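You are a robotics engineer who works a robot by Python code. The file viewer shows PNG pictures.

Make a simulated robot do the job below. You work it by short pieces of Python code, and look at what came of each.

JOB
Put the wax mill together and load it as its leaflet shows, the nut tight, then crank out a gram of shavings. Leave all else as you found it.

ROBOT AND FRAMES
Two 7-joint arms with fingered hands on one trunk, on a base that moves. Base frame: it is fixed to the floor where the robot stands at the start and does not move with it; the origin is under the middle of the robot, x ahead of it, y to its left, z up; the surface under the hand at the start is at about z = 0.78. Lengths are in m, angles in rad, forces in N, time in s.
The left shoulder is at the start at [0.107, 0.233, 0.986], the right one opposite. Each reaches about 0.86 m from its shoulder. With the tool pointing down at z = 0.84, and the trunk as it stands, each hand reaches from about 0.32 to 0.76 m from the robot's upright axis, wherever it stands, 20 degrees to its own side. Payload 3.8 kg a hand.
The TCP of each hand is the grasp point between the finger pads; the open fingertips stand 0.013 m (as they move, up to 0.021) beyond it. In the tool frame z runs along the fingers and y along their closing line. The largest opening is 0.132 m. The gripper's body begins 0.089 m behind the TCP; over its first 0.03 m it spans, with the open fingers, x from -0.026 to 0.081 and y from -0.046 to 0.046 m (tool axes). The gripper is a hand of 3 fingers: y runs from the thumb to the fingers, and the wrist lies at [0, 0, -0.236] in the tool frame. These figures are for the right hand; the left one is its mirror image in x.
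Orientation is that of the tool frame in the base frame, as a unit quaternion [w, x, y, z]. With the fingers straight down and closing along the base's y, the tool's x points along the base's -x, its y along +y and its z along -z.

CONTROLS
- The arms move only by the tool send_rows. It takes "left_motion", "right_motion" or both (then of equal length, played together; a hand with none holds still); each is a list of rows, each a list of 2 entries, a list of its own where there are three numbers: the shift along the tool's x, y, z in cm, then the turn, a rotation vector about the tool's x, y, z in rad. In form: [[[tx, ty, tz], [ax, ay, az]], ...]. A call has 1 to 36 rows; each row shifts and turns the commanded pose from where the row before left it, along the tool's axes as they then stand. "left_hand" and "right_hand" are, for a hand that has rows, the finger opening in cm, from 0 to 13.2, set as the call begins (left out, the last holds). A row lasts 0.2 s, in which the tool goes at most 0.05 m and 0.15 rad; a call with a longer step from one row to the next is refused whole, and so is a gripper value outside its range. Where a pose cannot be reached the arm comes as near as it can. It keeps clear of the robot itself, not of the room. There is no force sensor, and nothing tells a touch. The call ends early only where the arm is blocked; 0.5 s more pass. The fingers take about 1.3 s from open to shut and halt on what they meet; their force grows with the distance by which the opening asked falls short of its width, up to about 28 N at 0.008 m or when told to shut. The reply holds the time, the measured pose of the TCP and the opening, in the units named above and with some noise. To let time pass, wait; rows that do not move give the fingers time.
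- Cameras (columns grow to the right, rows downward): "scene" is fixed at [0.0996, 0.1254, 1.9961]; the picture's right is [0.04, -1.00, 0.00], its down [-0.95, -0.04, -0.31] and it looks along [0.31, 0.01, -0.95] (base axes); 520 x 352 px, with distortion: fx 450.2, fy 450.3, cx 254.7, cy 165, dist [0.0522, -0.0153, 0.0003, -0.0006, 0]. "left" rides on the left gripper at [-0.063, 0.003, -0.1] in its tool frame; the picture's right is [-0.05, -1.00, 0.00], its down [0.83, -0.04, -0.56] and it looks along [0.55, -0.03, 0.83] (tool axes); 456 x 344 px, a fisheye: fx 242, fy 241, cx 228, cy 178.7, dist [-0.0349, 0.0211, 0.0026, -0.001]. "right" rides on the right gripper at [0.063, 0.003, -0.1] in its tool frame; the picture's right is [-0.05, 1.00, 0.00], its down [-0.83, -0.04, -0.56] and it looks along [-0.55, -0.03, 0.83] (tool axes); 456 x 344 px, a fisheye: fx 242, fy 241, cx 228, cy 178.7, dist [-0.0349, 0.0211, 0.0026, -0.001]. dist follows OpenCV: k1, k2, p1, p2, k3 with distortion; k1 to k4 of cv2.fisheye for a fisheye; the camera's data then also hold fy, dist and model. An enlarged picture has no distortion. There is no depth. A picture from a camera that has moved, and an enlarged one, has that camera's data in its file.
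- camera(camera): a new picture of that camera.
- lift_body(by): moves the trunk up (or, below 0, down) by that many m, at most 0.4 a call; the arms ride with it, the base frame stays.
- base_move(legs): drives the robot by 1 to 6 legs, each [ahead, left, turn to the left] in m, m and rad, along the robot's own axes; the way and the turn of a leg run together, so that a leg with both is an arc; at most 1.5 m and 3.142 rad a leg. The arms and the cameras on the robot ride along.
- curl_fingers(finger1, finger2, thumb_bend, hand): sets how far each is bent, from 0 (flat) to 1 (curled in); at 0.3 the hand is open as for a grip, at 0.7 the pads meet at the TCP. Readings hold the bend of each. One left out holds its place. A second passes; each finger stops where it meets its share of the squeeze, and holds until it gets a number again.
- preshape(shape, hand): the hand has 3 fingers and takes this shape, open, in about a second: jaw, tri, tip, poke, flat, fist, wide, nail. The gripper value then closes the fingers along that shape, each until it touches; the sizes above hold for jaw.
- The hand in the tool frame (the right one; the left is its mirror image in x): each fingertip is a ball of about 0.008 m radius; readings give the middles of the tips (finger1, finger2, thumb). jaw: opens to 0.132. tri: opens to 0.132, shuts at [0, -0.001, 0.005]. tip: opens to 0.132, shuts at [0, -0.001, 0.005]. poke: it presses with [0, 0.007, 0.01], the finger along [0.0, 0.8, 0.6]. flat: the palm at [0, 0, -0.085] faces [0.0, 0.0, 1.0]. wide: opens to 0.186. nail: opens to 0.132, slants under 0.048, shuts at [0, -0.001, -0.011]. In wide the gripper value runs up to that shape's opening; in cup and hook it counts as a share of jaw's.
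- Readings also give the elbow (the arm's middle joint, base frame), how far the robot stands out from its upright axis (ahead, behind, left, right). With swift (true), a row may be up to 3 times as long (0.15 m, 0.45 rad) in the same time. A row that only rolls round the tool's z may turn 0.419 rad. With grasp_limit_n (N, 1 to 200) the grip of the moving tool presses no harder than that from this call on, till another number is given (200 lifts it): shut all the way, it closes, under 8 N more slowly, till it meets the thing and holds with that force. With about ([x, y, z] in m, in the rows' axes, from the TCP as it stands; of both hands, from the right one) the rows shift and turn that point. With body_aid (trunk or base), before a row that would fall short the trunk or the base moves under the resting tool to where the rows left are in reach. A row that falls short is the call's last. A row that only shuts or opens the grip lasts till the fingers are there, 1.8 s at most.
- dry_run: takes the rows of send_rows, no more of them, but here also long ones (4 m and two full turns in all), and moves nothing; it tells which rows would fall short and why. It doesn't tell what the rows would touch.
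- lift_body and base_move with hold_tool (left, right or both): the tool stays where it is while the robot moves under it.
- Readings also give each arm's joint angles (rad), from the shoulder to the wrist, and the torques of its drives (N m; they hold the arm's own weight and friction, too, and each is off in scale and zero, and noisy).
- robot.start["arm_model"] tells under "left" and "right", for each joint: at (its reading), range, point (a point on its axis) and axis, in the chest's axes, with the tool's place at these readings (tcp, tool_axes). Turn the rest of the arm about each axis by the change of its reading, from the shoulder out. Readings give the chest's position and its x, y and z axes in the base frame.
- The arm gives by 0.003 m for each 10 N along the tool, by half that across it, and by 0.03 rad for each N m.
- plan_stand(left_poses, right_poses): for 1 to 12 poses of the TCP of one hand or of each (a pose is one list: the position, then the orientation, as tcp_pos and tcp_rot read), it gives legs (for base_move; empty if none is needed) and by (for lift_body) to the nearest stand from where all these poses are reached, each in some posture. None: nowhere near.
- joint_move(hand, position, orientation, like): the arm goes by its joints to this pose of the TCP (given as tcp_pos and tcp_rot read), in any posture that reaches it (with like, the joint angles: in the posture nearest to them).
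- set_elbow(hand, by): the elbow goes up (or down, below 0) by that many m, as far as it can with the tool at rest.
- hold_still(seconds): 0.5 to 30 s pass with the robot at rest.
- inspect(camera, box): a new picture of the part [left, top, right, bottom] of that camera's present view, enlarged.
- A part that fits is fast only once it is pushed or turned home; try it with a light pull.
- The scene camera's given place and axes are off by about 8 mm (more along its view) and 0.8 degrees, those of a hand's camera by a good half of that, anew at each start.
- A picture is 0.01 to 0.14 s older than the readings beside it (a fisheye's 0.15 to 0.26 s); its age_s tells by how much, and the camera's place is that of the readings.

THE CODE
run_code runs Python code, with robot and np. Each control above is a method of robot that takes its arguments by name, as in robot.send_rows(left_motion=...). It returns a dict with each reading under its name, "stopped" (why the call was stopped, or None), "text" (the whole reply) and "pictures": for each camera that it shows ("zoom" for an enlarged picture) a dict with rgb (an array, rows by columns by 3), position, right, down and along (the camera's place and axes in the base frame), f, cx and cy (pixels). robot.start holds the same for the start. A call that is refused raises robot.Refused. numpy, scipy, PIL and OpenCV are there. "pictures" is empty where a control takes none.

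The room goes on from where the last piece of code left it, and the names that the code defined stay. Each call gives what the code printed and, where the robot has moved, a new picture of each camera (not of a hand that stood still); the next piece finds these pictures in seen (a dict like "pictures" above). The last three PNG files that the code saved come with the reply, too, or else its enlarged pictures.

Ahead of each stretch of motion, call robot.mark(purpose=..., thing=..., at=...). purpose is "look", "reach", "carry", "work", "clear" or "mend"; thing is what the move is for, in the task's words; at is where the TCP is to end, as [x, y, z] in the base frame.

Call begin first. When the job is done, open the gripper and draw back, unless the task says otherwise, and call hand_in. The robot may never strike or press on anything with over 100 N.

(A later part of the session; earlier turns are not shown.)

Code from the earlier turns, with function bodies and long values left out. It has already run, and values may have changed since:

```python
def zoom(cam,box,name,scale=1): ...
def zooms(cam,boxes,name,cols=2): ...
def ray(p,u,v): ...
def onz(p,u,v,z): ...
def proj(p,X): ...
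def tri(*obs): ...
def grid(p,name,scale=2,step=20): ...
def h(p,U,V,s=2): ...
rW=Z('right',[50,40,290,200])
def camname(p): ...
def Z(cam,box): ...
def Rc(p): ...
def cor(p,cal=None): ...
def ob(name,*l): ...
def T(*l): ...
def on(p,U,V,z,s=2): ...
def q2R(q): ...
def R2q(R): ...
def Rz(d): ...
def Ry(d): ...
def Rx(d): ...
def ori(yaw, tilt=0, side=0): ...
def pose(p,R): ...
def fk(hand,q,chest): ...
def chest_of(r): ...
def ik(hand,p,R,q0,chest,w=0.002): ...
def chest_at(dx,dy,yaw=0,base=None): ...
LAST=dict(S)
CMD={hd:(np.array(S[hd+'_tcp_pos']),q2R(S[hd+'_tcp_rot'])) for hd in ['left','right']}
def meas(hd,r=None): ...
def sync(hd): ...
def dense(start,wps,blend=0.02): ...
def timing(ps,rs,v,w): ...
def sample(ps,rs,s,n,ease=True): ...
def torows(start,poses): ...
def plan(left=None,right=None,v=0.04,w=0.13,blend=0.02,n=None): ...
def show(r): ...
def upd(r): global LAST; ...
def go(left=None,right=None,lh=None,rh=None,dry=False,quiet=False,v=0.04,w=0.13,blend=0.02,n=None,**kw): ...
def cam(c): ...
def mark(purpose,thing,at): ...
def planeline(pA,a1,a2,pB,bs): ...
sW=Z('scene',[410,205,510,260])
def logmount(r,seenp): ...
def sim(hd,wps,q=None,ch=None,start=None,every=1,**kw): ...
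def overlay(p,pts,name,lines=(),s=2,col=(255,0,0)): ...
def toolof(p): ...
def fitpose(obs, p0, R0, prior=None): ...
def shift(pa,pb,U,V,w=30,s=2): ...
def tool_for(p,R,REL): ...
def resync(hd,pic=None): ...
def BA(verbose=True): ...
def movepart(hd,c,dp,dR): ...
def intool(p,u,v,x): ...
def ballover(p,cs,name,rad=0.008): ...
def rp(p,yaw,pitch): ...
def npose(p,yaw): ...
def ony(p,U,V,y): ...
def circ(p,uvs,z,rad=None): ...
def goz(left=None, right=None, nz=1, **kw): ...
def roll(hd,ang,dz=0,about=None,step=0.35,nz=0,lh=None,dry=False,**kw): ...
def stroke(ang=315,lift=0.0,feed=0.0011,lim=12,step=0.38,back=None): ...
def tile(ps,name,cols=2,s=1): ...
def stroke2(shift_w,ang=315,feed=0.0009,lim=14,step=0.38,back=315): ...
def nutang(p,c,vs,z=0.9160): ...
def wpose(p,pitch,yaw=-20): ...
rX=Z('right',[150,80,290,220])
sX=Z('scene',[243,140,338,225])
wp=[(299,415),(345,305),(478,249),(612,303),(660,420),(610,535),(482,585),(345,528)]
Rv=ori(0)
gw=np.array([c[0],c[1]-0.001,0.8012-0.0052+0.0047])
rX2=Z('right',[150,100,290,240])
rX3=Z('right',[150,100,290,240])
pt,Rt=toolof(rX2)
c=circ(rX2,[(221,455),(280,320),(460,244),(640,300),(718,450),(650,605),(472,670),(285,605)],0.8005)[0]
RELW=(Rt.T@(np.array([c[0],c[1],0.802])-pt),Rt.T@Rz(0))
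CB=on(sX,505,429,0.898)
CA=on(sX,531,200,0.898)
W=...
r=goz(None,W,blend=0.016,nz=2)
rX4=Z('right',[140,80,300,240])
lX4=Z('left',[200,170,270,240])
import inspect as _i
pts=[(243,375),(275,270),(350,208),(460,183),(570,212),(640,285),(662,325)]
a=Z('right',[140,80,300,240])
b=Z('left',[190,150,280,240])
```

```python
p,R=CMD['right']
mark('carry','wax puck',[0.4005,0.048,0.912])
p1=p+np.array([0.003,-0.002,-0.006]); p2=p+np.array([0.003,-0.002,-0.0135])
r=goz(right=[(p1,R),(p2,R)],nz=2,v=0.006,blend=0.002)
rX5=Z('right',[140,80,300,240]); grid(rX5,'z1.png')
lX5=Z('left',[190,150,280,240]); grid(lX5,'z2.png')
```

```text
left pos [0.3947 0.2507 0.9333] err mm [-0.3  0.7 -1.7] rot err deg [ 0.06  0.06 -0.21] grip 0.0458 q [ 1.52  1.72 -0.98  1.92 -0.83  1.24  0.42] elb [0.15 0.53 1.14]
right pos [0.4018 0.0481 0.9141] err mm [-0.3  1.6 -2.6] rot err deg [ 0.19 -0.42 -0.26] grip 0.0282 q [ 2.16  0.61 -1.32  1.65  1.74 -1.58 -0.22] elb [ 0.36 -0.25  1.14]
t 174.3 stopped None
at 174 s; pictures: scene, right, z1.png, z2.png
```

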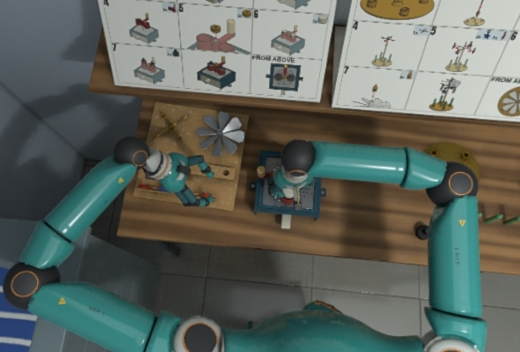

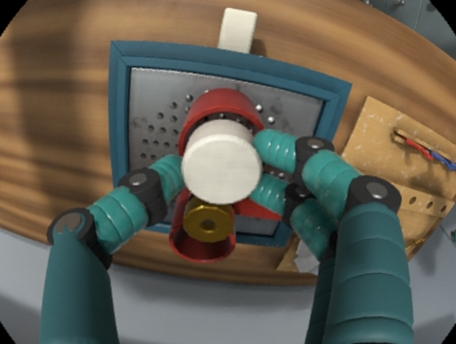

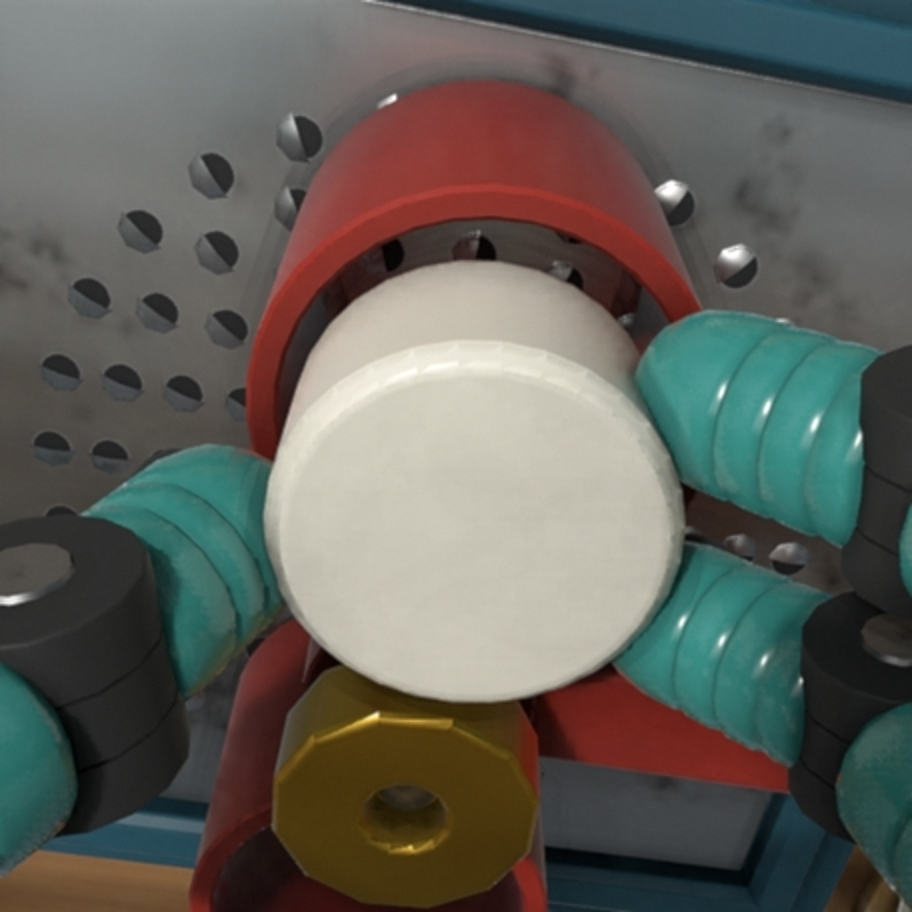

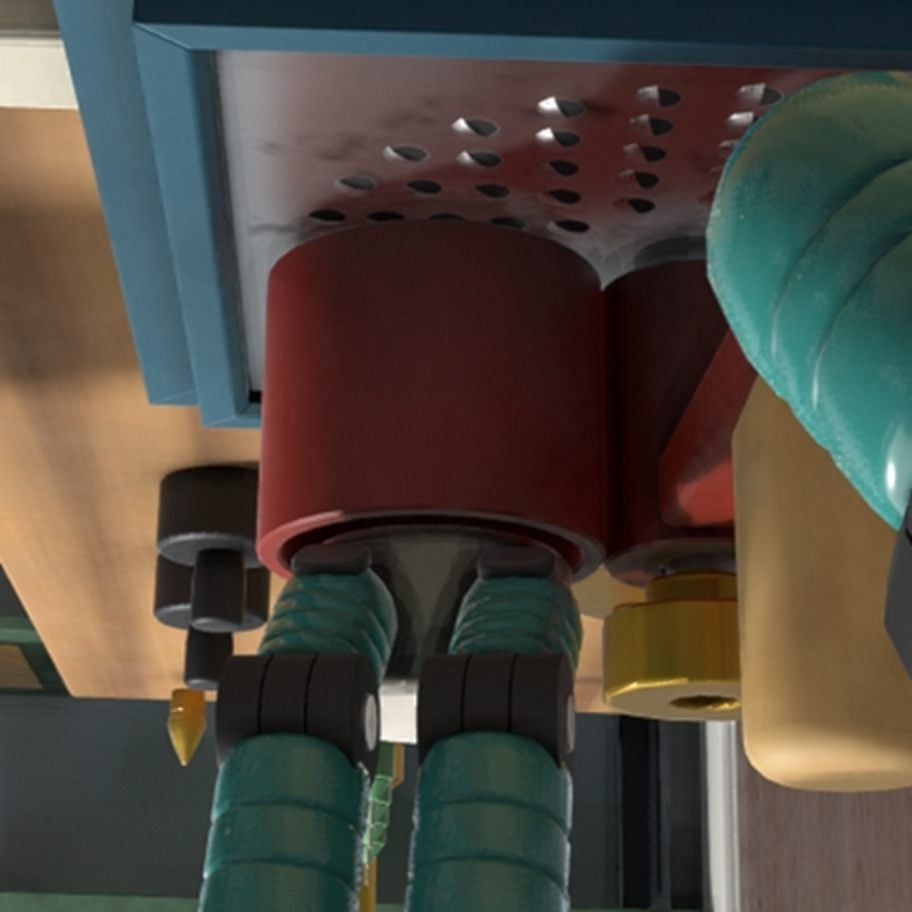

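```python
p,R=CMD['right']
r=go(right=[(p+np.array([0,0,-0.002]),R)])
mark('clear','wax puck',[0.4005,0.048,0.912])
r=robot.send_rows(right_motion=[[[0,0,0],[0,0,0]]]*2,right_hand=4.6); upd(r); show(r)
rX6=Z('right',[140,80,300,240]); grid(rX6,'z1.png')
wS=Z('scene',[410,205,510,260]); grid(wS,'z2.png')
```

```text
left pos [0.3947 0.2507 0.9333] err mm [-0.3  0.7 -1.7] rot err deg [ 0.06  0.06 -0.21] grip 0.0458 q [ 1.52  1.72 -0.98  1.92 -0.83  1.24  0.42] elb [0.15 0.53 1.14]
right pos [0.4011 0.0484 0.9131] err mm [-1.   1.9 -1.6] rot err deg [ 0.19 -0.42 -0.26] grip 0.0282 q [ 2.16  0.61 -1.32  1.65  1.74 -1.58 -0.22] elb [ 0.36 -0.25  1.14]
t 174.8 stopped None
left pos [0.3947 0.2507 0.9333] err mm [-0.3  0.7 -1.7] rot err deg [ 0.06  0.01 -0.36] grip 0.0458 q [ 1.52  1.72 -0.98  1.92 -0.83  1.24  0.42] elb [0.15 0.53 1.14]
right pos [0.4011 0.0484 0.913 ] err mm [-1.   1.9 -1.7] rot err deg [ 0.19 -0.42 -0.26] grip 0.0448 q [ 2.16  0.61 -1.32  1.65  1.74 -1.58 -0.22] elb [ 0.36 -0.25  1.14]
t 176.2 stopped None
at 176 s; pictures: scene, right, z1.png, z2.png
```

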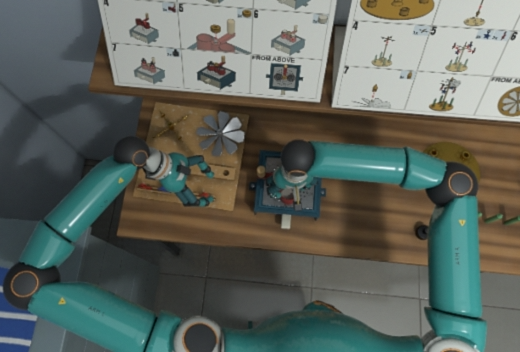

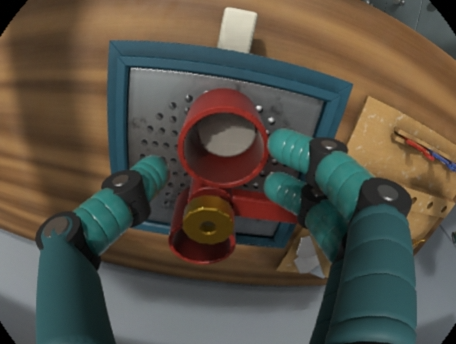

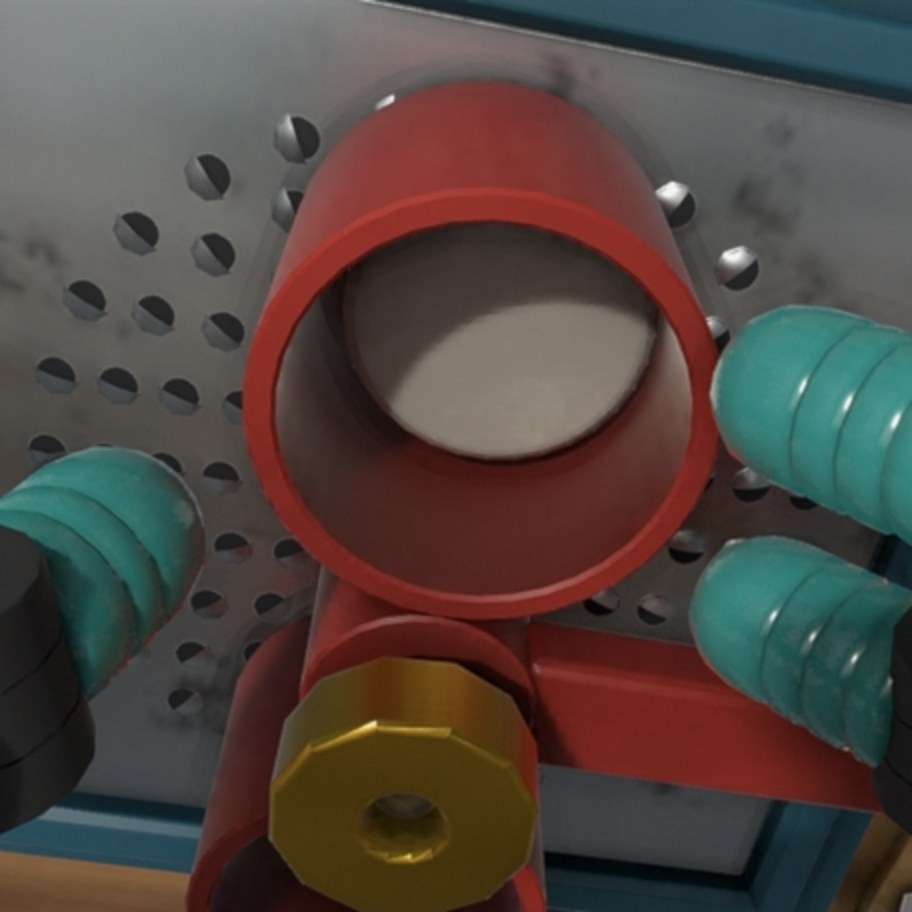

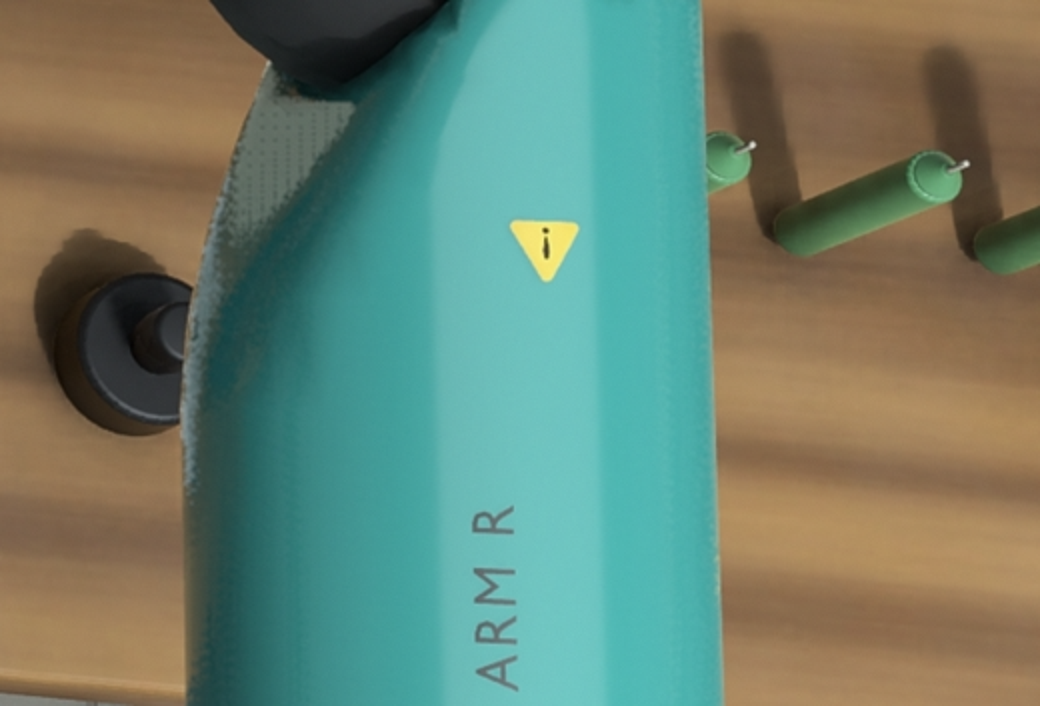

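```python
outer=[(244,400),(275,285),(360,212),(480,187),(600,218),(690,300),(720,410),(685,520),(600,593),(480,617),(360,585),(275,505)]
inner=[(274,410),(305,305),(380,242),(480,219),(590,246),(665,315),(692,410),(660,510),(585,573),(480,596),(375,565),(300,495)]
wax=[(348,310),(365,375),(410,430),(500,460),(590,435),(640,380),(656,320)]
for z in (0.896,0.898,0.90): print(z,circ(rX6,outer,z),circ(rX6,inner,z))
for z in (0.870,0.874,0.878): print(z,circ(rX6,wax,z))
p,R=CMD['right']
Rw=ori(-20,15)
W1=np.array([0.3245,-0.314,0.8155])
wps=[(p+np.array([0,0,0.035]),R),(np.array([0.375,-0.06,0.955]),ori(0,5)),(W1+np.array([0,0,0.075]),Rw),(W1+np.array([0,0,0.035]),Rw)]
sim('right',wps+[(W1,Rw),(W1+np.array([0,0,0.08]),Rw),(np.array([0.44,-0.06,0.965]),Rw),(np.array([0.4706,0.0424,0.96]),Rw),(np.array([0.4706,0.0424,0.915]),Rw)],every=2)
```

```text
0.896 (array([0.3986, 0.0499, 0.0238]), np.float64(0.00038)) (array([0.3986, 0.05  , 0.0208]), np.float64(0.00025))
0.898 (array([0.3976, 0.0498, 0.0234]), np.float64(0.00037)) (array([0.3976, 0.0499, 0.0204]), np.float64(0.00025))
0.9 (array([0.3966, 0.0497, 0.0229]), np.float64(0.00036)) (array([0.3966, 0.0498, 0.0201]), np.float64(0.00024))
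0.87 (array([0.3984, 0.0521, 0.018 ]), np.float64(0.00019))
0.874 (array([0.3968, 0.0519, 0.0175]), np.float64(0.00019))
0.878 (array([0.3952, 0.0517, 0.017 ]), np.float64(0.00018))
   [0.402 0.046 0.934] 0.0 [ 2.19  0.61 -1.3   1.62  1.78 -1.61 -0.24] elb [ 0.35 -0.25  1.15] wr [0.4  0.05 1.17] shelf 0.102
   [ 0.385 -0.021  0.953] 0.0 [ 2.19  0.84 -1.27  1.89  1.79 -1.61 -0.09] elb [ 0.34 -0.32  1.17] wr [ 0.37 -0.02  1.19] shelf 0.129
   [ 0.368 -0.096  0.946] 0.0 [ 2.14  1.08 -1.26  2.14  1.76 -1.59  0.02] elb [ 0.31 -0.39  1.17] wr [ 0.34 -0.09  1.18] shelf 0.155
   [ 0.353 -0.17   0.927] 0.0 [ 2.07  1.33 -1.27  2.33  1.7  -1.55  0.05] elb [ 0.26 -0.46  1.16] wr [ 0.32 -0.16  1.16] shelf 0.177
   [ 0.338 -0.244  0.908] 0.0 [ 1.98  1.6  -1.29  2.47  1.61 -1.48  0.01] elb [ 0.19 -0.51  1.16] wr [ 0.29 -0.23  1.14] shelf 0.199
   [ 0.325 -0.312  0.88 ] 0.0 [ 1.21  1.82 -0.63  2.51  1.51 -1.41 -0.08] elb [ 0.11 -0.54  1.14] wr [ 0.27 -0.29  1.11] shelf 0.22
   [ 0.325 -0.314  0.849] 0.0 [ 0.95  1.74 -0.46  2.51  1.39 -1.42 -0.05] elb [ 0.11 -0.55  1.11] wr [ 0.27 -0.29  1.08] shelf 0.229
   [ 0.339 -0.281  0.904] 0.0 [ 1.25  1.57 -0.48  2.47  1.53 -1.7   0.01] elb [ 0.16 -0.53  1.09] wr [ 0.28 -0.26  1.13] shelf 0.206
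   [ 0.371 -0.213  0.923] 0.0 [ 1.53  1.23 -0.65  2.35  1.49 -1.92  0.17] elb [ 0.26 -0.47  1.06] wr [ 0.31 -0.19  1.15] shelf 0.178
   [ 0.402 -0.144  0.942] 0.0 [ 1.72  0.99 -0.77  2.16  1.45 -2.01  0.23] elb [ 0.31 -0.4   1.06] wr [ 0.34 -0.12  1.17] shelf 0.151
   [ 0.433 -0.075  0.961] 0.0 [ 1.87  0.79 -0.87  1.93  1.41 -2.01  0.23] elb [ 0.34 -0.33  1.08] wr [ 0.38 -0.05  1.19] shelf 0.123
   [ 0.457 -0.002  0.962] 0.0 [ 1.97  0.59 -0.95  1.68  1.34 -1.98  0.2 ] elb [ 0.36 -0.26  1.09] wr [0.4  0.02 1.19] shelf 0.103
   [0.471 0.042 0.931] 0.0 [ 1.98  0.46 -1.02  1.53  1.26 -1.9   0.18] elb [ 0.36 -0.22  1.08] wr [0.41 0.06 1.16] shelf 0.093
   [0.471 0.042 0.915] 0.0 [ 1.95  0.46 -1.03  1.54  1.24 -1.88  0.18] elb [ 0.36 -0.22  1.07] wr [0.41 0.06 1.14] shelf 0.093
at 176 s; pictures: none, as the robot has not moved
```

```python
print([ (np.round(j['range'],2).tolist()) for j in robot.start['arm_model']['right']['joints']] if 'joints' in robot.start['arm_model']['right'] else robot.start['arm_model']['right'].keys())
go(right=wps+[(W1,Rw)],dry=True)
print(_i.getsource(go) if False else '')
```

```text
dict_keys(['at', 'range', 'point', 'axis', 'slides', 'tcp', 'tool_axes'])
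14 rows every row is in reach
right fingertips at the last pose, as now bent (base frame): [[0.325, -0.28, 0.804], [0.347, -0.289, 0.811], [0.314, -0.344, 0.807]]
at 176 s; pictures: scene
```

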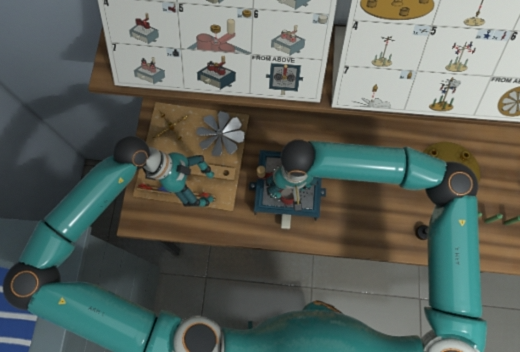

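```python
mark('reach','weight',W1.tolist())
r=goz(right=wps,rh=4.0,nz=1)
rY=Z('right',[140,80,300,240]); grid(rY,'z1.png')
```

```text
left pos [0.3945 0.2508 0.9335] err mm [-0.5  0.8 -1.5] rot err deg [ 0.08  0.03 -0.28] grip 0.0458 q [ 1.57  1.73 -1.03  1.92 -0.83  1.24  0.41] elb [0.15 0.53 1.13]
right pos [ 0.3241 -0.3122  0.8471] err mm [-0.4  1.8 -3.4] rot err deg [ 0.15 -0.32 -0.07] grip 0.0404 q [ 0.74  1.61 -0.19  2.51  1.35 -1.57 -0.08] elb [ 0.12 -0.55  1.06]
t 180.0 stopped None
at 180 s; pictures: scene, right, z1.png
```

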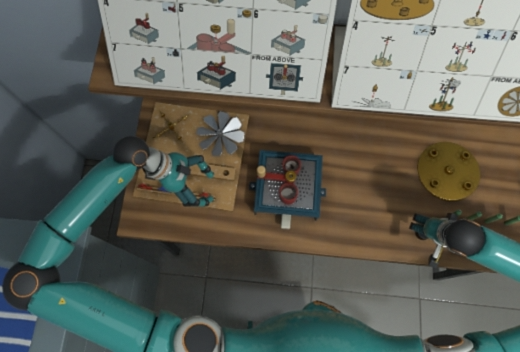

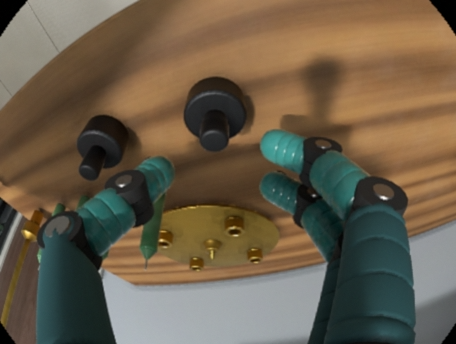

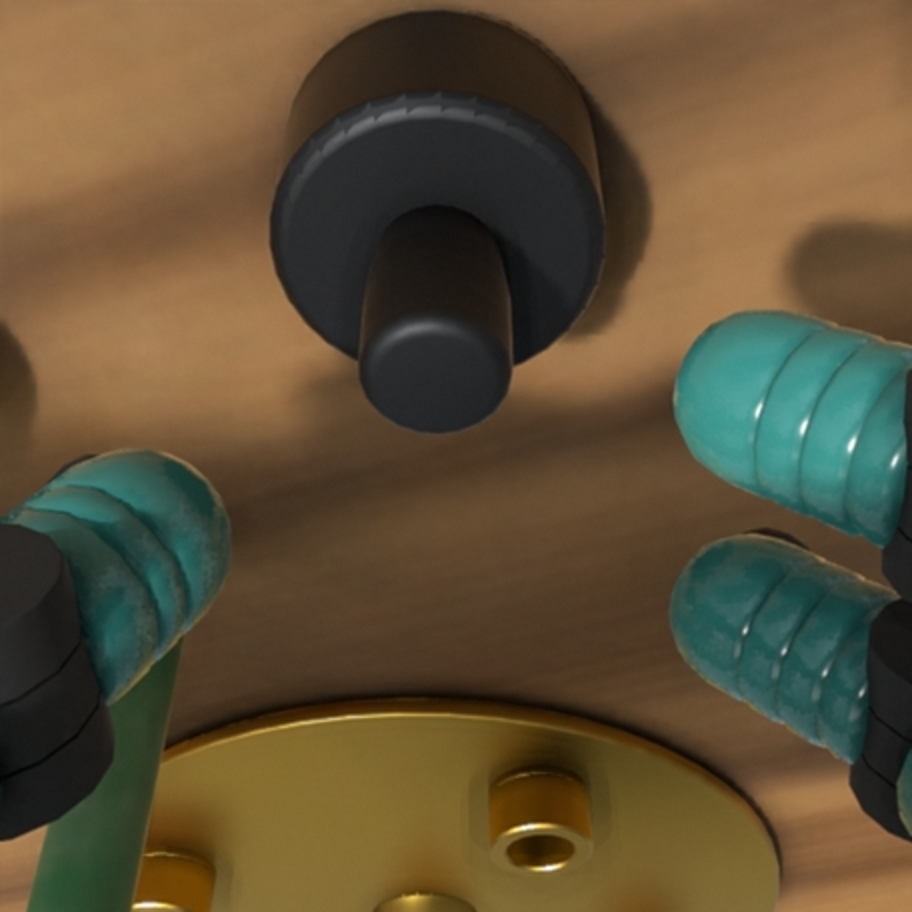

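```python
base=[(291,120),(310,72),(365,27),(440,10),(510,27),(565,72),(592,125)]
top=[(270,235),(290,165),(350,112),(440,92),(530,115),(588,170),(606,235),(590,295),(550,345),(325,340),(285,290)]
stem=[(359,375),(380,332),(435,313),(490,332),(512,375),(492,415),(437,433),(382,417)]
for z in (0.7805,0.7815,0.7825): print('base',z,circ(rY,base,z))
for z in (0.798,0.800,0.802): print('top',z,circ(rY,top,z))
for z in (0.820,0.822,0.824): print('stem',z,circ(rY,stem,z))
sM=Z('scene',[243,140,338,225]); grid(sM,'z1.png')
rY2=Z('right',[50,90,150,200]); grid(rY2,'z2.png')
print(LAST.keys() if isinstance(LAST,dict) else type(LAST))
```

```text
base 0.7805 (array([ 0.325 , -0.3154,  0.0193]), np.float64(0.00013))
base 0.7815 (array([ 0.3245, -0.3152,  0.0192]), np.float64(0.00013))
base 0.7825 (array([ 0.324 , -0.3149,  0.019 ]), np.float64(0.00012))
top 0.798 (array([ 0.3258, -0.3159,  0.0196]), np.float64(0.00028))
top 0.8 (array([ 0.3246, -0.3153,  0.0192]), np.float64(0.00027))
top 0.802 (array([ 0.3234, -0.3147,  0.0189]), np.float64(0.00027))
stem 0.82 (array([ 0.3266, -0.3163,  0.0081]), np.float64(0.00015))
stem 0.822 (array([ 0.3251, -0.3156,  0.008 ]), np.float64(0.00014))
stem 0.824 (array([ 0.3236, -0.3148,  0.0078]), np.float64(0.00014))
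dict_keys(['stopped', 'text', 'time', 'left_tcp_pos', 'left_tcp_rot', 'left_grip_width', 'left_shape', 'left_bend', 'left_fingertips', 'left_joint angles', 'left_joint torques', 'left_elbow', 'right_tcp_pos', 'right_tcp_rot', 'right_grip_width', 'right_shape', 'right_bend', 'right_fingertips', 'right_joint angles', 'right_joint torques', 'right_elbow', "right joints allow a turn about the tool's z of", 'trunk travel left (down, up)', 'robot x, y, heading', 'stands out', 'chest position', 'chest axes', 'pictures'])
at 180 s; pictures: z1.png, z2.png
```

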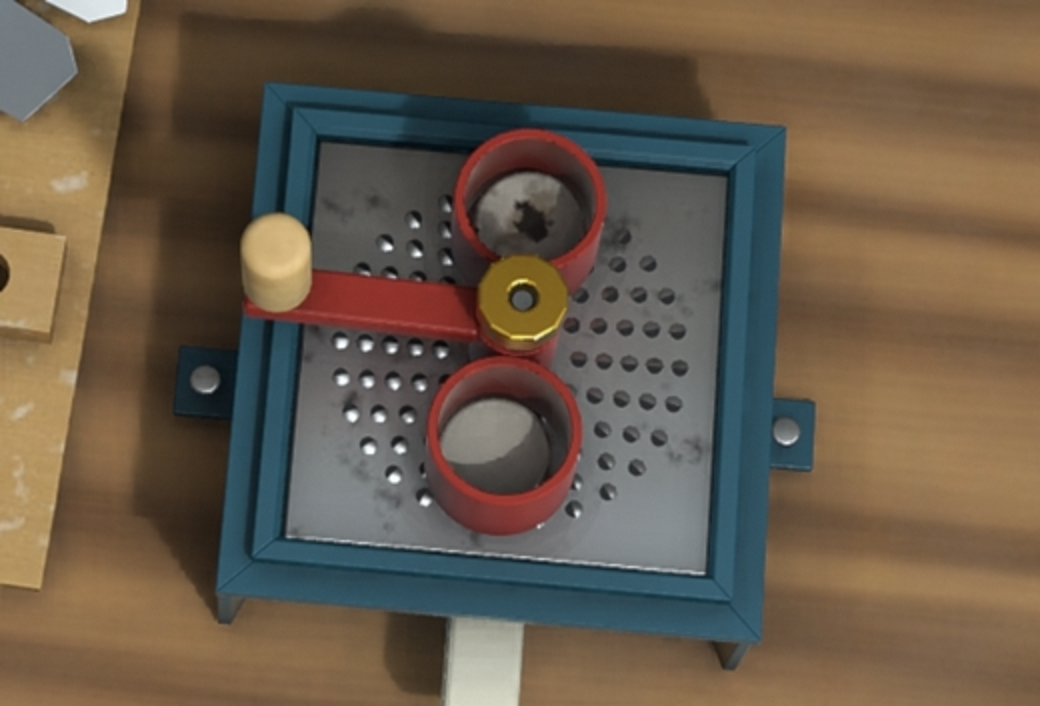

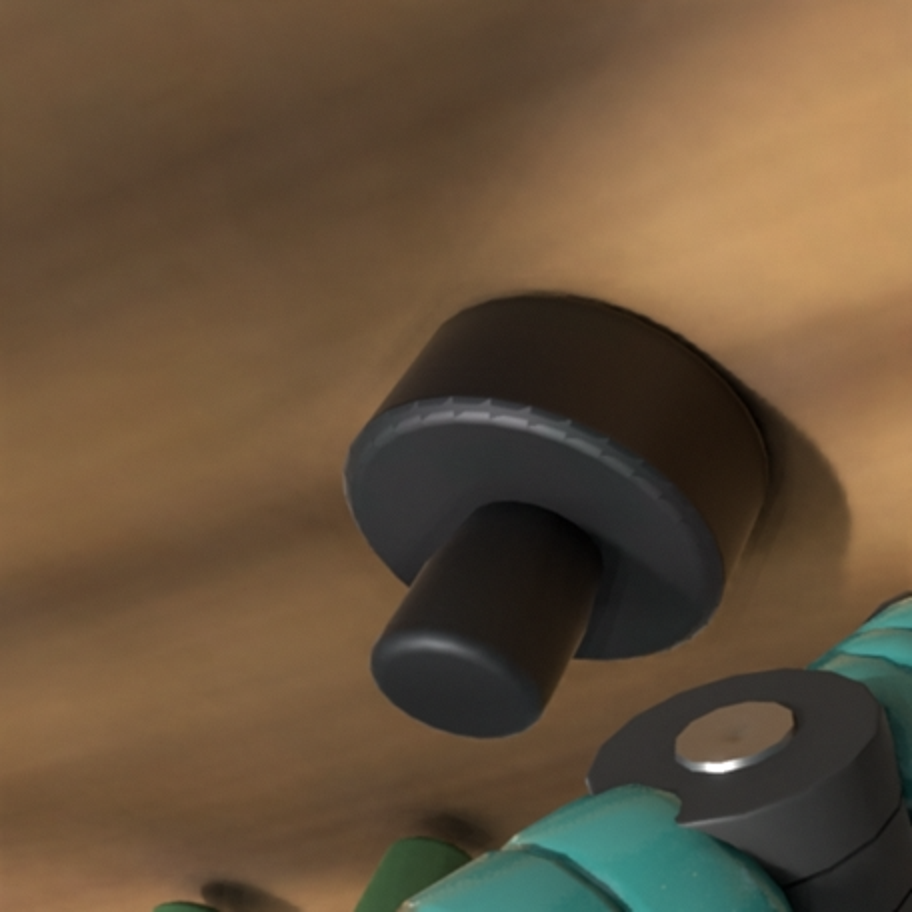

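```python
print(toolof(rY)); print(CMD['right'][0])
Rw=ori(-20,10)
C=np.array([0.3246,-0.3153,0.8165])
tcp=C-0.0055*Rw[:,2]-0.0027*Rw[:,1]
off=toolof(rY)[0]-CMD['right'][0]; print('off',off,'tcp',tcp)
mark('reach','weight',tcp.tolist())
r=goz(right=[(tcp-off+np.array([0,0,0.010]),Rw),(tcp-off,Rw)],rh=3.0,nz=1,v=0.015,blend=0.004)
rY3=Z('right',[140,80,300,240]); grid(rY3,'z1.png'); print(toolof(rY3)[0]); print(LAST['right_fingertips'])
```

```text
(array([ 0.3243, -0.313 ,  0.8484]), array([[-0.9058,  0.3446,  0.2465],
       [ 0.3335,  0.9387, -0.0869],
       [-0.2613,  0.0035, -0.9653]]))
[ 0.3245 -0.314   0.8505]
off [-0.0002  0.001  -0.0021] tcp [ 0.3228 -0.3175  0.8219]
left pos [0.3946 0.2507 0.9333] err mm [-0.4  0.7 -1.7] rot err deg [-0.1   0.06 -0.2 ] grip 0.0458 q [ 1.57  1.73 -1.03  1.92 -0.83  1.24  0.41] elb [0.15 0.53 1.13]
right pos [ 0.3233 -0.3173  0.82  ] err mm [ 0.3  1.2 -4. ] rot err deg [ 0.1  -0.27 -0.21] grip 0.0294 q [ 0.71  1.57 -0.24  2.44  1.36 -1.55 -0.14] elb [ 0.11 -0.55  1.05]
t 180.9 stopped None
[ 0.323  -0.3172  0.8216]
[[0.0117, 0.0213, 0.0051], [-0.0117, 0.0208, 0.0051], [0.0, -0.0228, 0.0049]]
at 181 s; pictures: scene, right, z1.png
```

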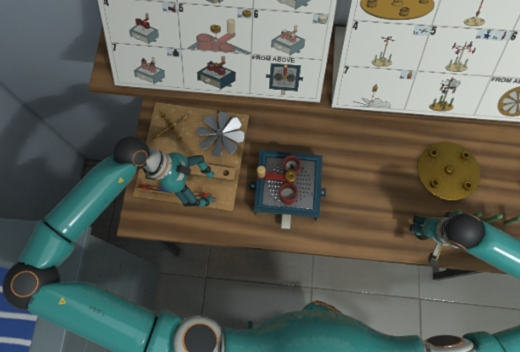

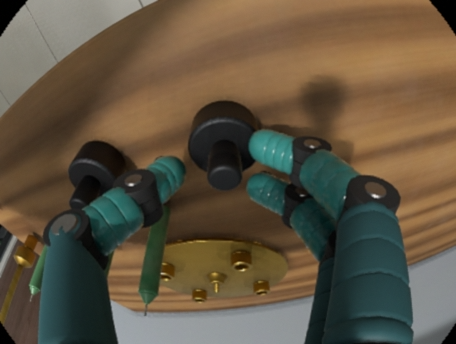

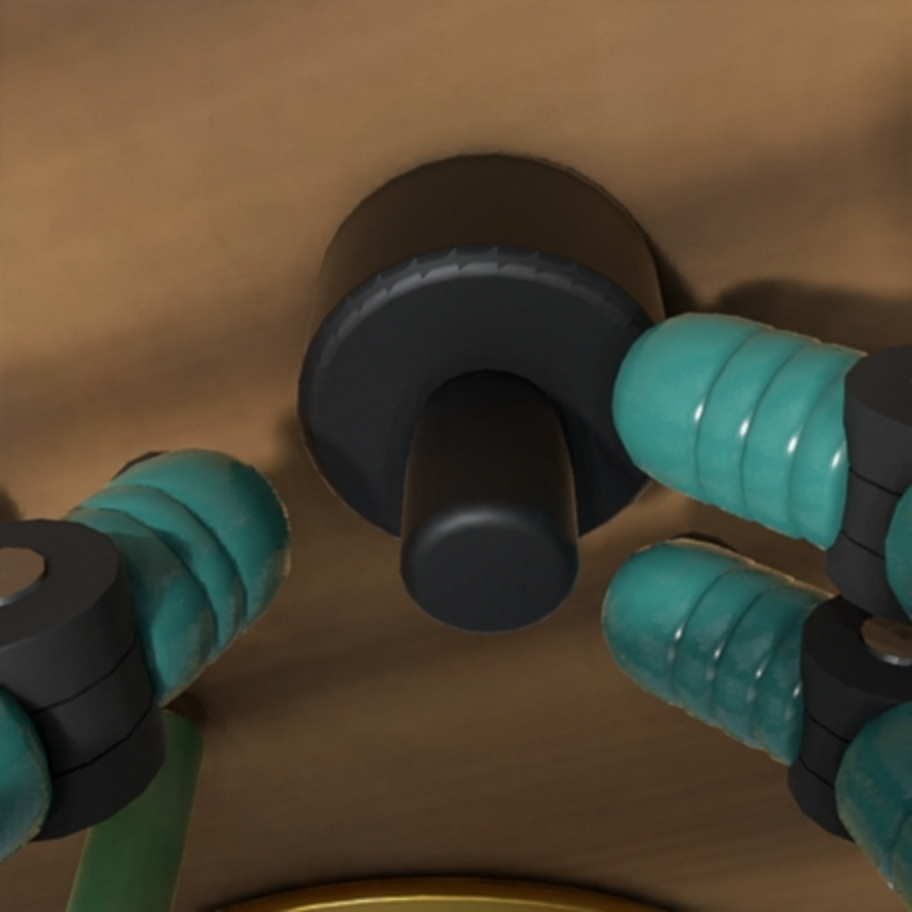

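```python
r=robot.send_rows(right_motion=[[[0,0,0],[0,0,0]]]*2,right_hand=0,grasp_limit_n=10); upd(r); show(r)
rY4=Z('right',[140,80,300,240]); grid(rY4,'z1.png'); print(toolof(rY4)[0]); print(LAST['right_fingertips'])
```

```text
left pos [0.3947 0.2506 0.9333] err mm [-0.3  0.6 -1.7] rot err deg [-0.1   0.06 -0.2 ] grip 0.0458 q [ 1.57  1.73 -1.03  1.92 -0.83  1.24  0.41] elb [0.15 0.53 1.13]
right pos [ 0.3234 -0.3173  0.8198] err mm [ 0.4  1.2 -4.2] rot err deg [ 0.1  -0.27 -0.21] grip 0.0069 q [ 0.71  1.57 -0.24  2.44  1.36 -1.55 -0.14] elb [ 0.11 -0.55  1.05]
t 182.5 stopped None
[ 0.3232 -0.3171  0.8214]
[[0.0118, 0.012, 0.0051], [-0.0116, 0.0109, 0.0049], [0.0, -0.0113, 0.0038]]
at 183 s; pictures: scene, right, z1.png
```

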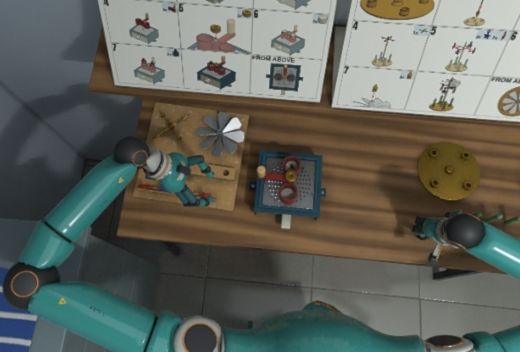

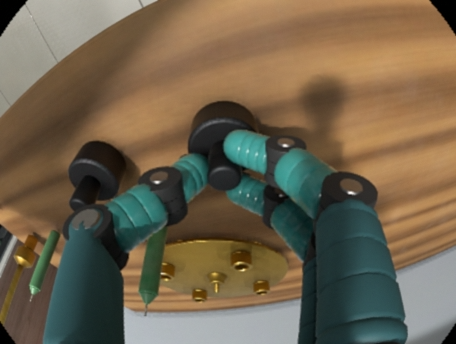

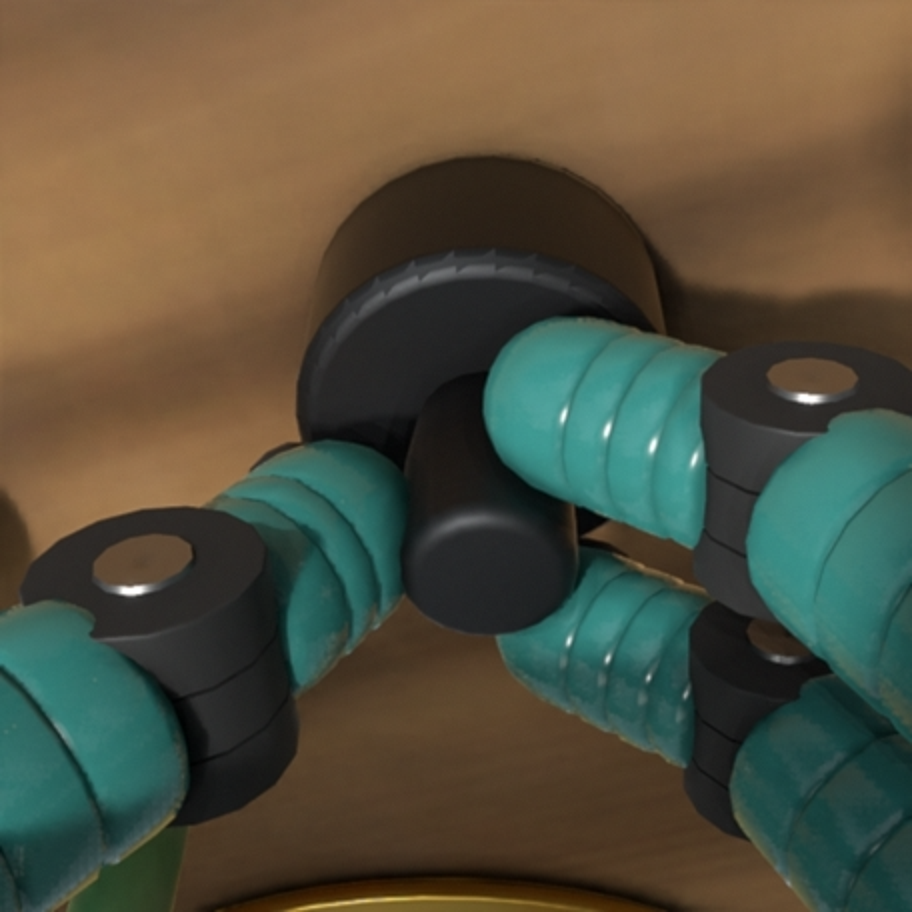

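```python
pT,RT=toolof(rY4)
RELB=(RT.T@(np.array([0.3246,-0.3153,0.7815])-pT), RT.T@np.array([0,0,1.0]))  # weight foot centre and axis in tool
print(RELB)
p,R=CMD['right']
mark('carry','weight',[0.469,0.040,0.92])
r=goz(right=[(p+np.array([0,0,0.008]),R),(p+np.array([0,0,0.03]),R)],nz=1,v=0.012,blend=0.002)
rY5=Z('right',[140,80,300,240]); grid(rY5,'z1.png'); print(toolof(rY5)[0]); print(LAST['right_fingertips'])
```

```text
(array([0.0064, 0.0021, 0.0394]), array([-0.1773,  0.0033, -0.9841]))
left pos [0.3947 0.2507 0.9333] err mm [-0.3  0.7 -1.7] rot err deg [-0.1   0.01 -0.36] grip 0.0458 q [ 1.57  1.73 -1.03  1.92 -0.83  1.24  0.41] elb [0.15 0.53 1.13]
right pos [ 0.3231 -0.3179  0.8515] err mm [ 0.1  0.6 -2.5] rot err deg [ 0.1  -0.27 -0.21] grip 0.0062 q [ 0.74  1.62 -0.17  2.44  1.47 -1.57 -0.15] elb [ 0.11 -0.55  1.08]
t 183.5 stopped None
[ 0.323  -0.3195  0.8515]
[[0.0122, 0.0108, 0.0052], [-0.0116, 0.0109, 0.0049], [-0.0004, -0.0104, 0.0042]]
at 184 s; pictures: scene, right, z1.png
```

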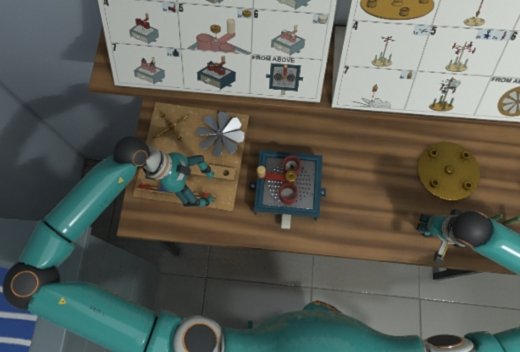

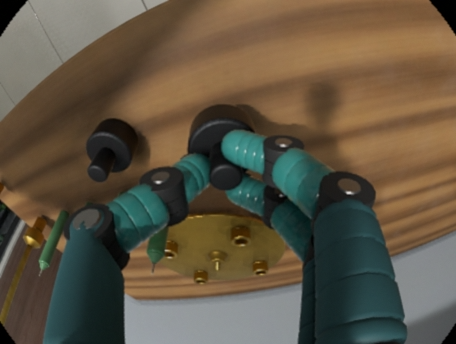

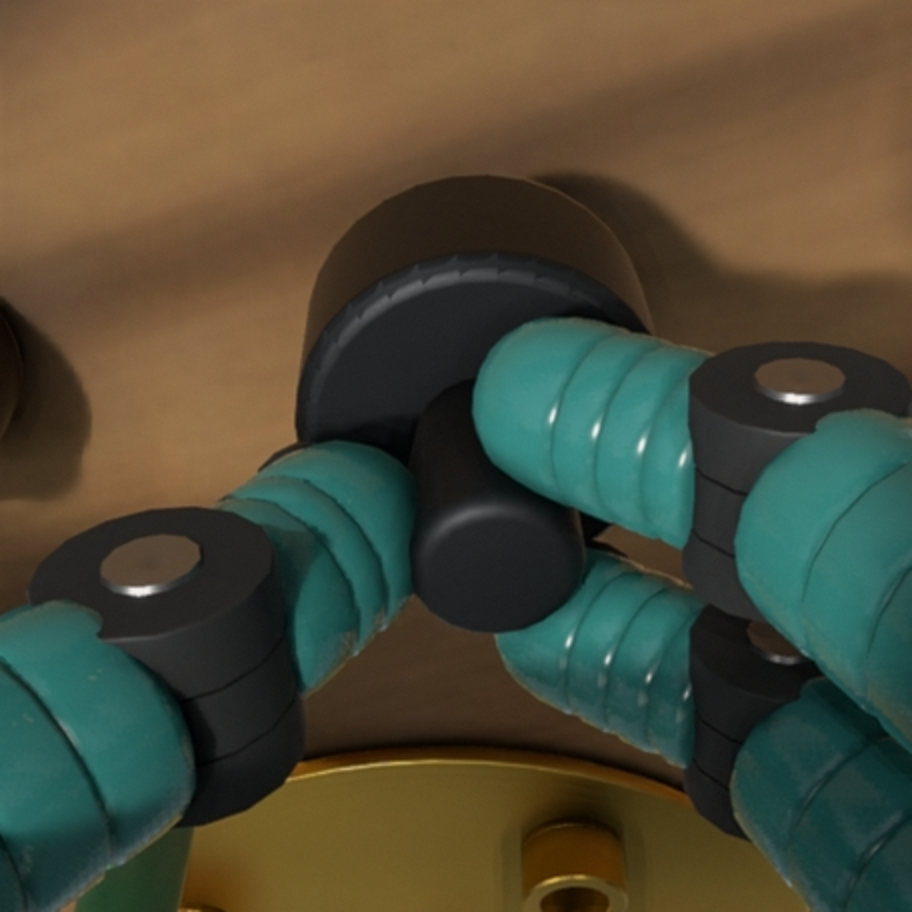

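```python
from scipy.optimize import least_squares
def rayof(p,U,V):
    a=on(p,U,V,0.0); b=on(p,U,V,1.0)
    a=np.array([a[0],a[1],0.0]); b=np.array([b[0],b[1],1.0])
    return a,(b-a)/np.linalg.norm(b-a)
def fitcyl(p,sets,x0):
    rs=[[rayof(p,*uv) for uv in uvs] for uvs,_,_ in sets]
    def res(x):
        c=x[:3]; n=np.array([x[3],x[4],1.0]); n/=np.linalg.norm(n); out=[]
        for rr,(_,h,rad) in zip(rs,sets):
            cc=c+h*n
            for a,d in rr:
                t=((cc-a)@n)/(d@n); out.append(np.linalg.norm(a+t*d-cc)-rad)
        return np.array(out)*1000
    s=least_squares(res,np.r_[x0,0,0],x_scale=[.001,.001,.001,.02,.02])
    n=np.array([s.x[3],s.x[4],1.0]); n/=np.linalg.norm(n)
    return s.x[:3],n,np.sqrt(np.mean(s.fun**2))
def wfit(p,b,t,s,x0):
    c,n,e=fitcyl(p,[(b,0.0,0.0192),(t,0.0185,0.0192),(s,0.0412,0.008)],x0)
    pT,RT=toolof(p)
    print('foot',c,'tilt deg',np.degrees(n[:2]).round(1),'rms',round(e,2),'| tool',RT.T@(c-pT),RT.T@n)
    return RT.T@(c-pT),RT.T@n
b4=[(318,275),(342,222),(390,178),(445,160),(490,156),(550,166),(605,198),(643,250)]
t4=[(297,410),(305,365),(337,312),(398,267),(450,252),(500,250),(560,262),(615,292)]
s4=[(403,568),(422,522),(490,497),(555,520),(579,567),(558,612),(490,634),(428,613)]
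b5=[(312,290),(335,243),(385,198),(440,179),(485,175),(540,182),(595,215),(630,265)]
t5=[(296,415),(303,370),(335,315),(395,270),(450,254),(500,252),(560,265),(610,295)]
s5=[(413,565),(430,520),(495,492),(560,515),(585,562),(565,607),(495,632),(437,611)]
F4=wfit(rY4,b4,t4,s4,[0.3246,-0.3153,0.7815])
F5=wfit(rY5,b5,t5,s5,[0.3246,-0.3153,0.81])
from PIL import Image,ImageDraw
def dots(p,l,name,gain=1.0):
    im=Image.fromarray(np.clip(np.asarray(p['rgb']).astype(float)*gain,0,255).astype(np.uint8)); im=im.resize((im.width*2,im.height*2),Image.LANCZOS); d=ImageDraw.Draw(im)
    for u,v in l: d.ellipse([u-2,v-2,u+2,v+2],fill=(255,0,0))
    im.save(name)
dots(rY4,b4+t4+s4,'z1.png',2.0); dots(rY5,b5+t5+s5,'z2.png',2.0)
```

```text
foot [ 0.3254 -0.3148  0.7811] tilt deg [0.4 0.3] rms 0.22 | tool [0.0058 0.0028 0.0399] [-0.1817  0.0114 -0.9833]
foot [ 0.3272 -0.3193  0.8109] tilt deg [-2.1  4.1] rms 0.19 | tool [0.0034 0.0016 0.0407] [-0.1192  0.0558 -0.9913]
at 184 s; pictures: z1.png, z2.png
```

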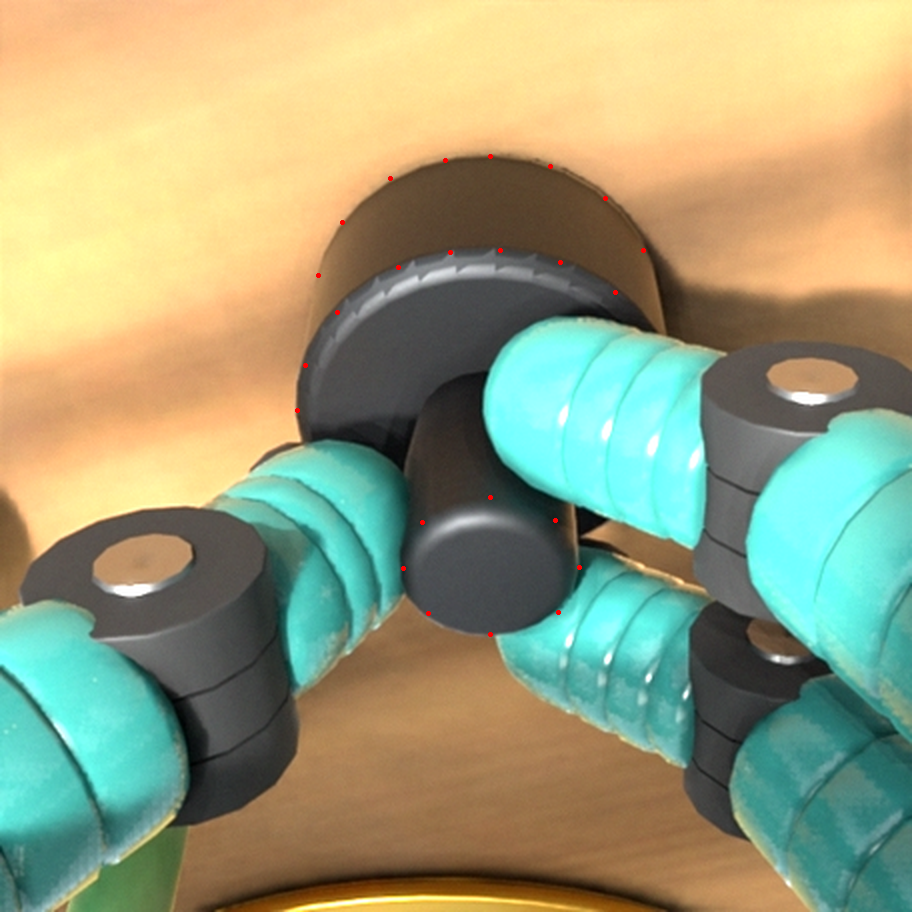

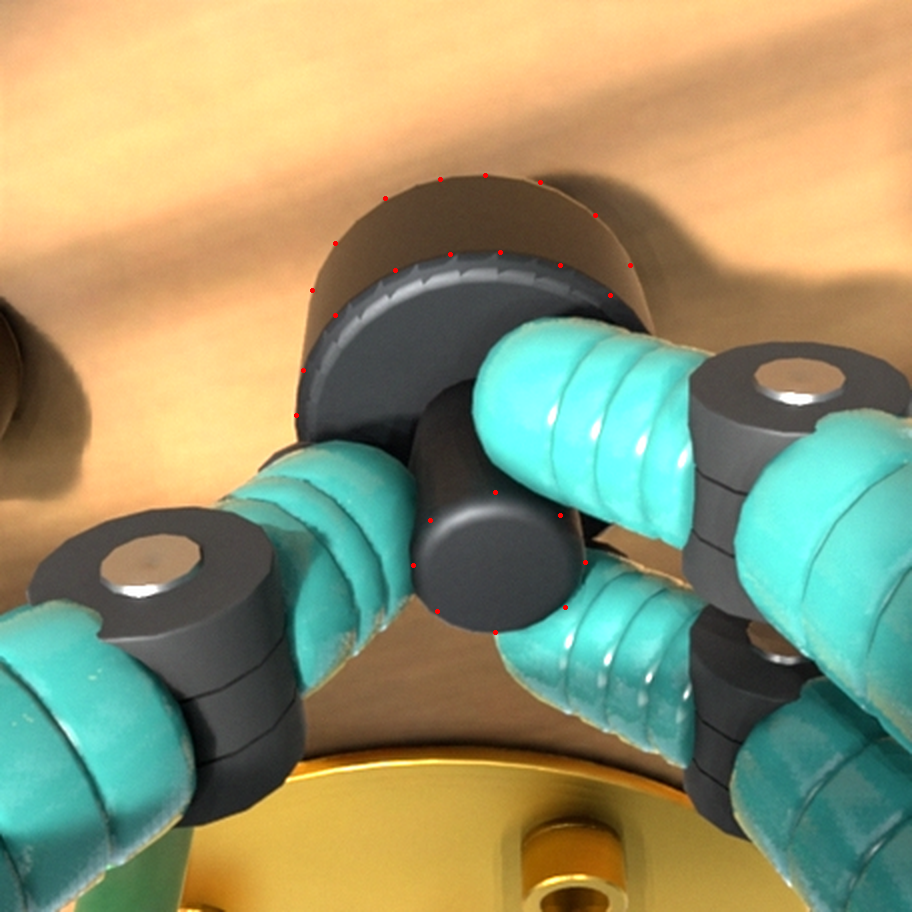

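```python
print(circ(sM,[(455,203),(476,150),(530,128),(585,150),(607,205),(590,252),(470,250)],0.898), circ(sM,[(428,431),(450,378),(505,356),(560,378),(582,432),(560,484),(505,505),(450,483)],0.898))
from scipy.spatial.transform import Rotation as Rot
def levelR(R0,ntool,want=(0,0,1.0)):
    a=R0@ntool; a/=np.linalg.norm(a); b=np.array(want,float); b/=np.linalg.norm(b)
    ax=np.cross(a,b); s=np.linalg.norm(ax)
    return Rot.from_rotvec(ax/s*np.arcsin(s)).as_matrix()@R0
fT=RELB[0]+(F5[0]-F4[0]); nT=RELB[1]+(F5[1]-F4[1]); nT/=np.linalg.norm(nT); print(fT,nT)
RA=levelR(ori(-20,10),nT,(-0.02,0,1))
footA=np.array([0.4706,0.0424,0.910])
pA=footA-RA@fT; print(pA)
p,R=CMD['right']
wps=[(np.array([0.345,-0.275,0.91]),levelR(R,nT)),(np.array([0.445,-0.06,0.965]),RA),(pA+np.array([0,0,0.012]),RA),(pA+np.array([0,0,0.002]),RA)]
sim('right',wps+[(pA-np.array([0,0,0.03]),RA)],every=2)
```

```text
(array([0.4699, 0.0424, 0.024 ]), np.float64(0.00059)) (array([0.3969, 0.0497, 0.0234]), np.float64(0.00027))
[0.0039 0.0009 0.0402] [-0.1148  0.0477 -0.9922]
[0.4682 0.04   0.9503]
   [ 0.329 -0.307  0.869] 0.0 [ 0.87  1.58 -0.2   2.41  1.53 -1.65 -0.14] elb [ 0.13 -0.55  1.07] wr [ 0.29 -0.3   1.1 ] shelf 0.198
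   [ 0.355 -0.254  0.915] 0.0 [ 1.27  1.35 -0.37  2.31  1.62 -1.88 -0.02] elb [ 0.21 -0.51  1.04] wr [ 0.33 -0.25  1.15] shelf 0.162
   [ 0.387 -0.185  0.933] 0.0 [ 1.52  1.1  -0.55  2.18  1.56 -1.99  0.12] elb [ 0.28 -0.44  1.03] wr [ 0.36 -0.19  1.17] shelf 0.136
   [ 0.419 -0.116  0.951] 0.0 [ 1.72  0.91 -0.7   2.    1.5  -2.01  0.17] elb [ 0.33 -0.38  1.05] wr [ 0.39 -0.12  1.18] shelf 0.109
   [ 0.448 -0.046  0.965] 0.0 [ 1.86  0.71 -0.79  1.77  1.43 -2.    0.16] elb [ 0.35 -0.31  1.07] wr [ 0.41 -0.05  1.2 ] shelf 0.085
   [0.466 0.03  0.961] 0.0 [ 1.96  0.51 -0.87  1.53  1.36 -1.95  0.14] elb [ 0.36 -0.24  1.08] wr [0.43 0.03 1.19] shelf 0.072
   [0.468 0.04  0.92 ] 0.0 [ 1.9   0.49 -0.92  1.53  1.3  -1.89  0.14] elb [ 0.36 -0.23  1.06] wr [0.43 0.04 1.15] shelf 0.07
at 184 s; pictures: none, as the robot has not moved
```

```python
r=goz(right=wps,nz=2,v=0.035)
rY6=Z('right',[140,80,300,240]); grid(rY6,'z1.png'); print(toolof(rY6)[0]); print(LAST['right_fingertips'])
lY6=Z('left',[220,150,320,250]); grid(lY6,'z2.png')
```

```text
left pos [0.3947 0.2507 0.9333] err mm [-0.3  0.7 -1.7] rot err deg [-0.1   0.01 -0.36] grip 0.0458 q [ 1.56  1.72 -1.03  1.92 -0.83  1.24  0.41] elb [0.15 0.54 1.13]
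right pos [0.4675 0.0401 0.9494] err mm [-0.7  0.1 -2.9] rot err deg [0.33 0.02 0.01] grip 0.0067 q [ 2.11  0.59 -1.17  1.51  1.55 -1.71  0.16] elb [ 0.36 -0.25  1.13]
t 186.8 stopped None
[0.4666 0.0398 0.9518]
[[0.0122, 0.0108, 0.0052], [-0.0116, 0.0109, 0.0049], [-0.0004, -0.0105, 0.0035]]
at 187 s; pictures: scene, right, z1.png, z2.png
```

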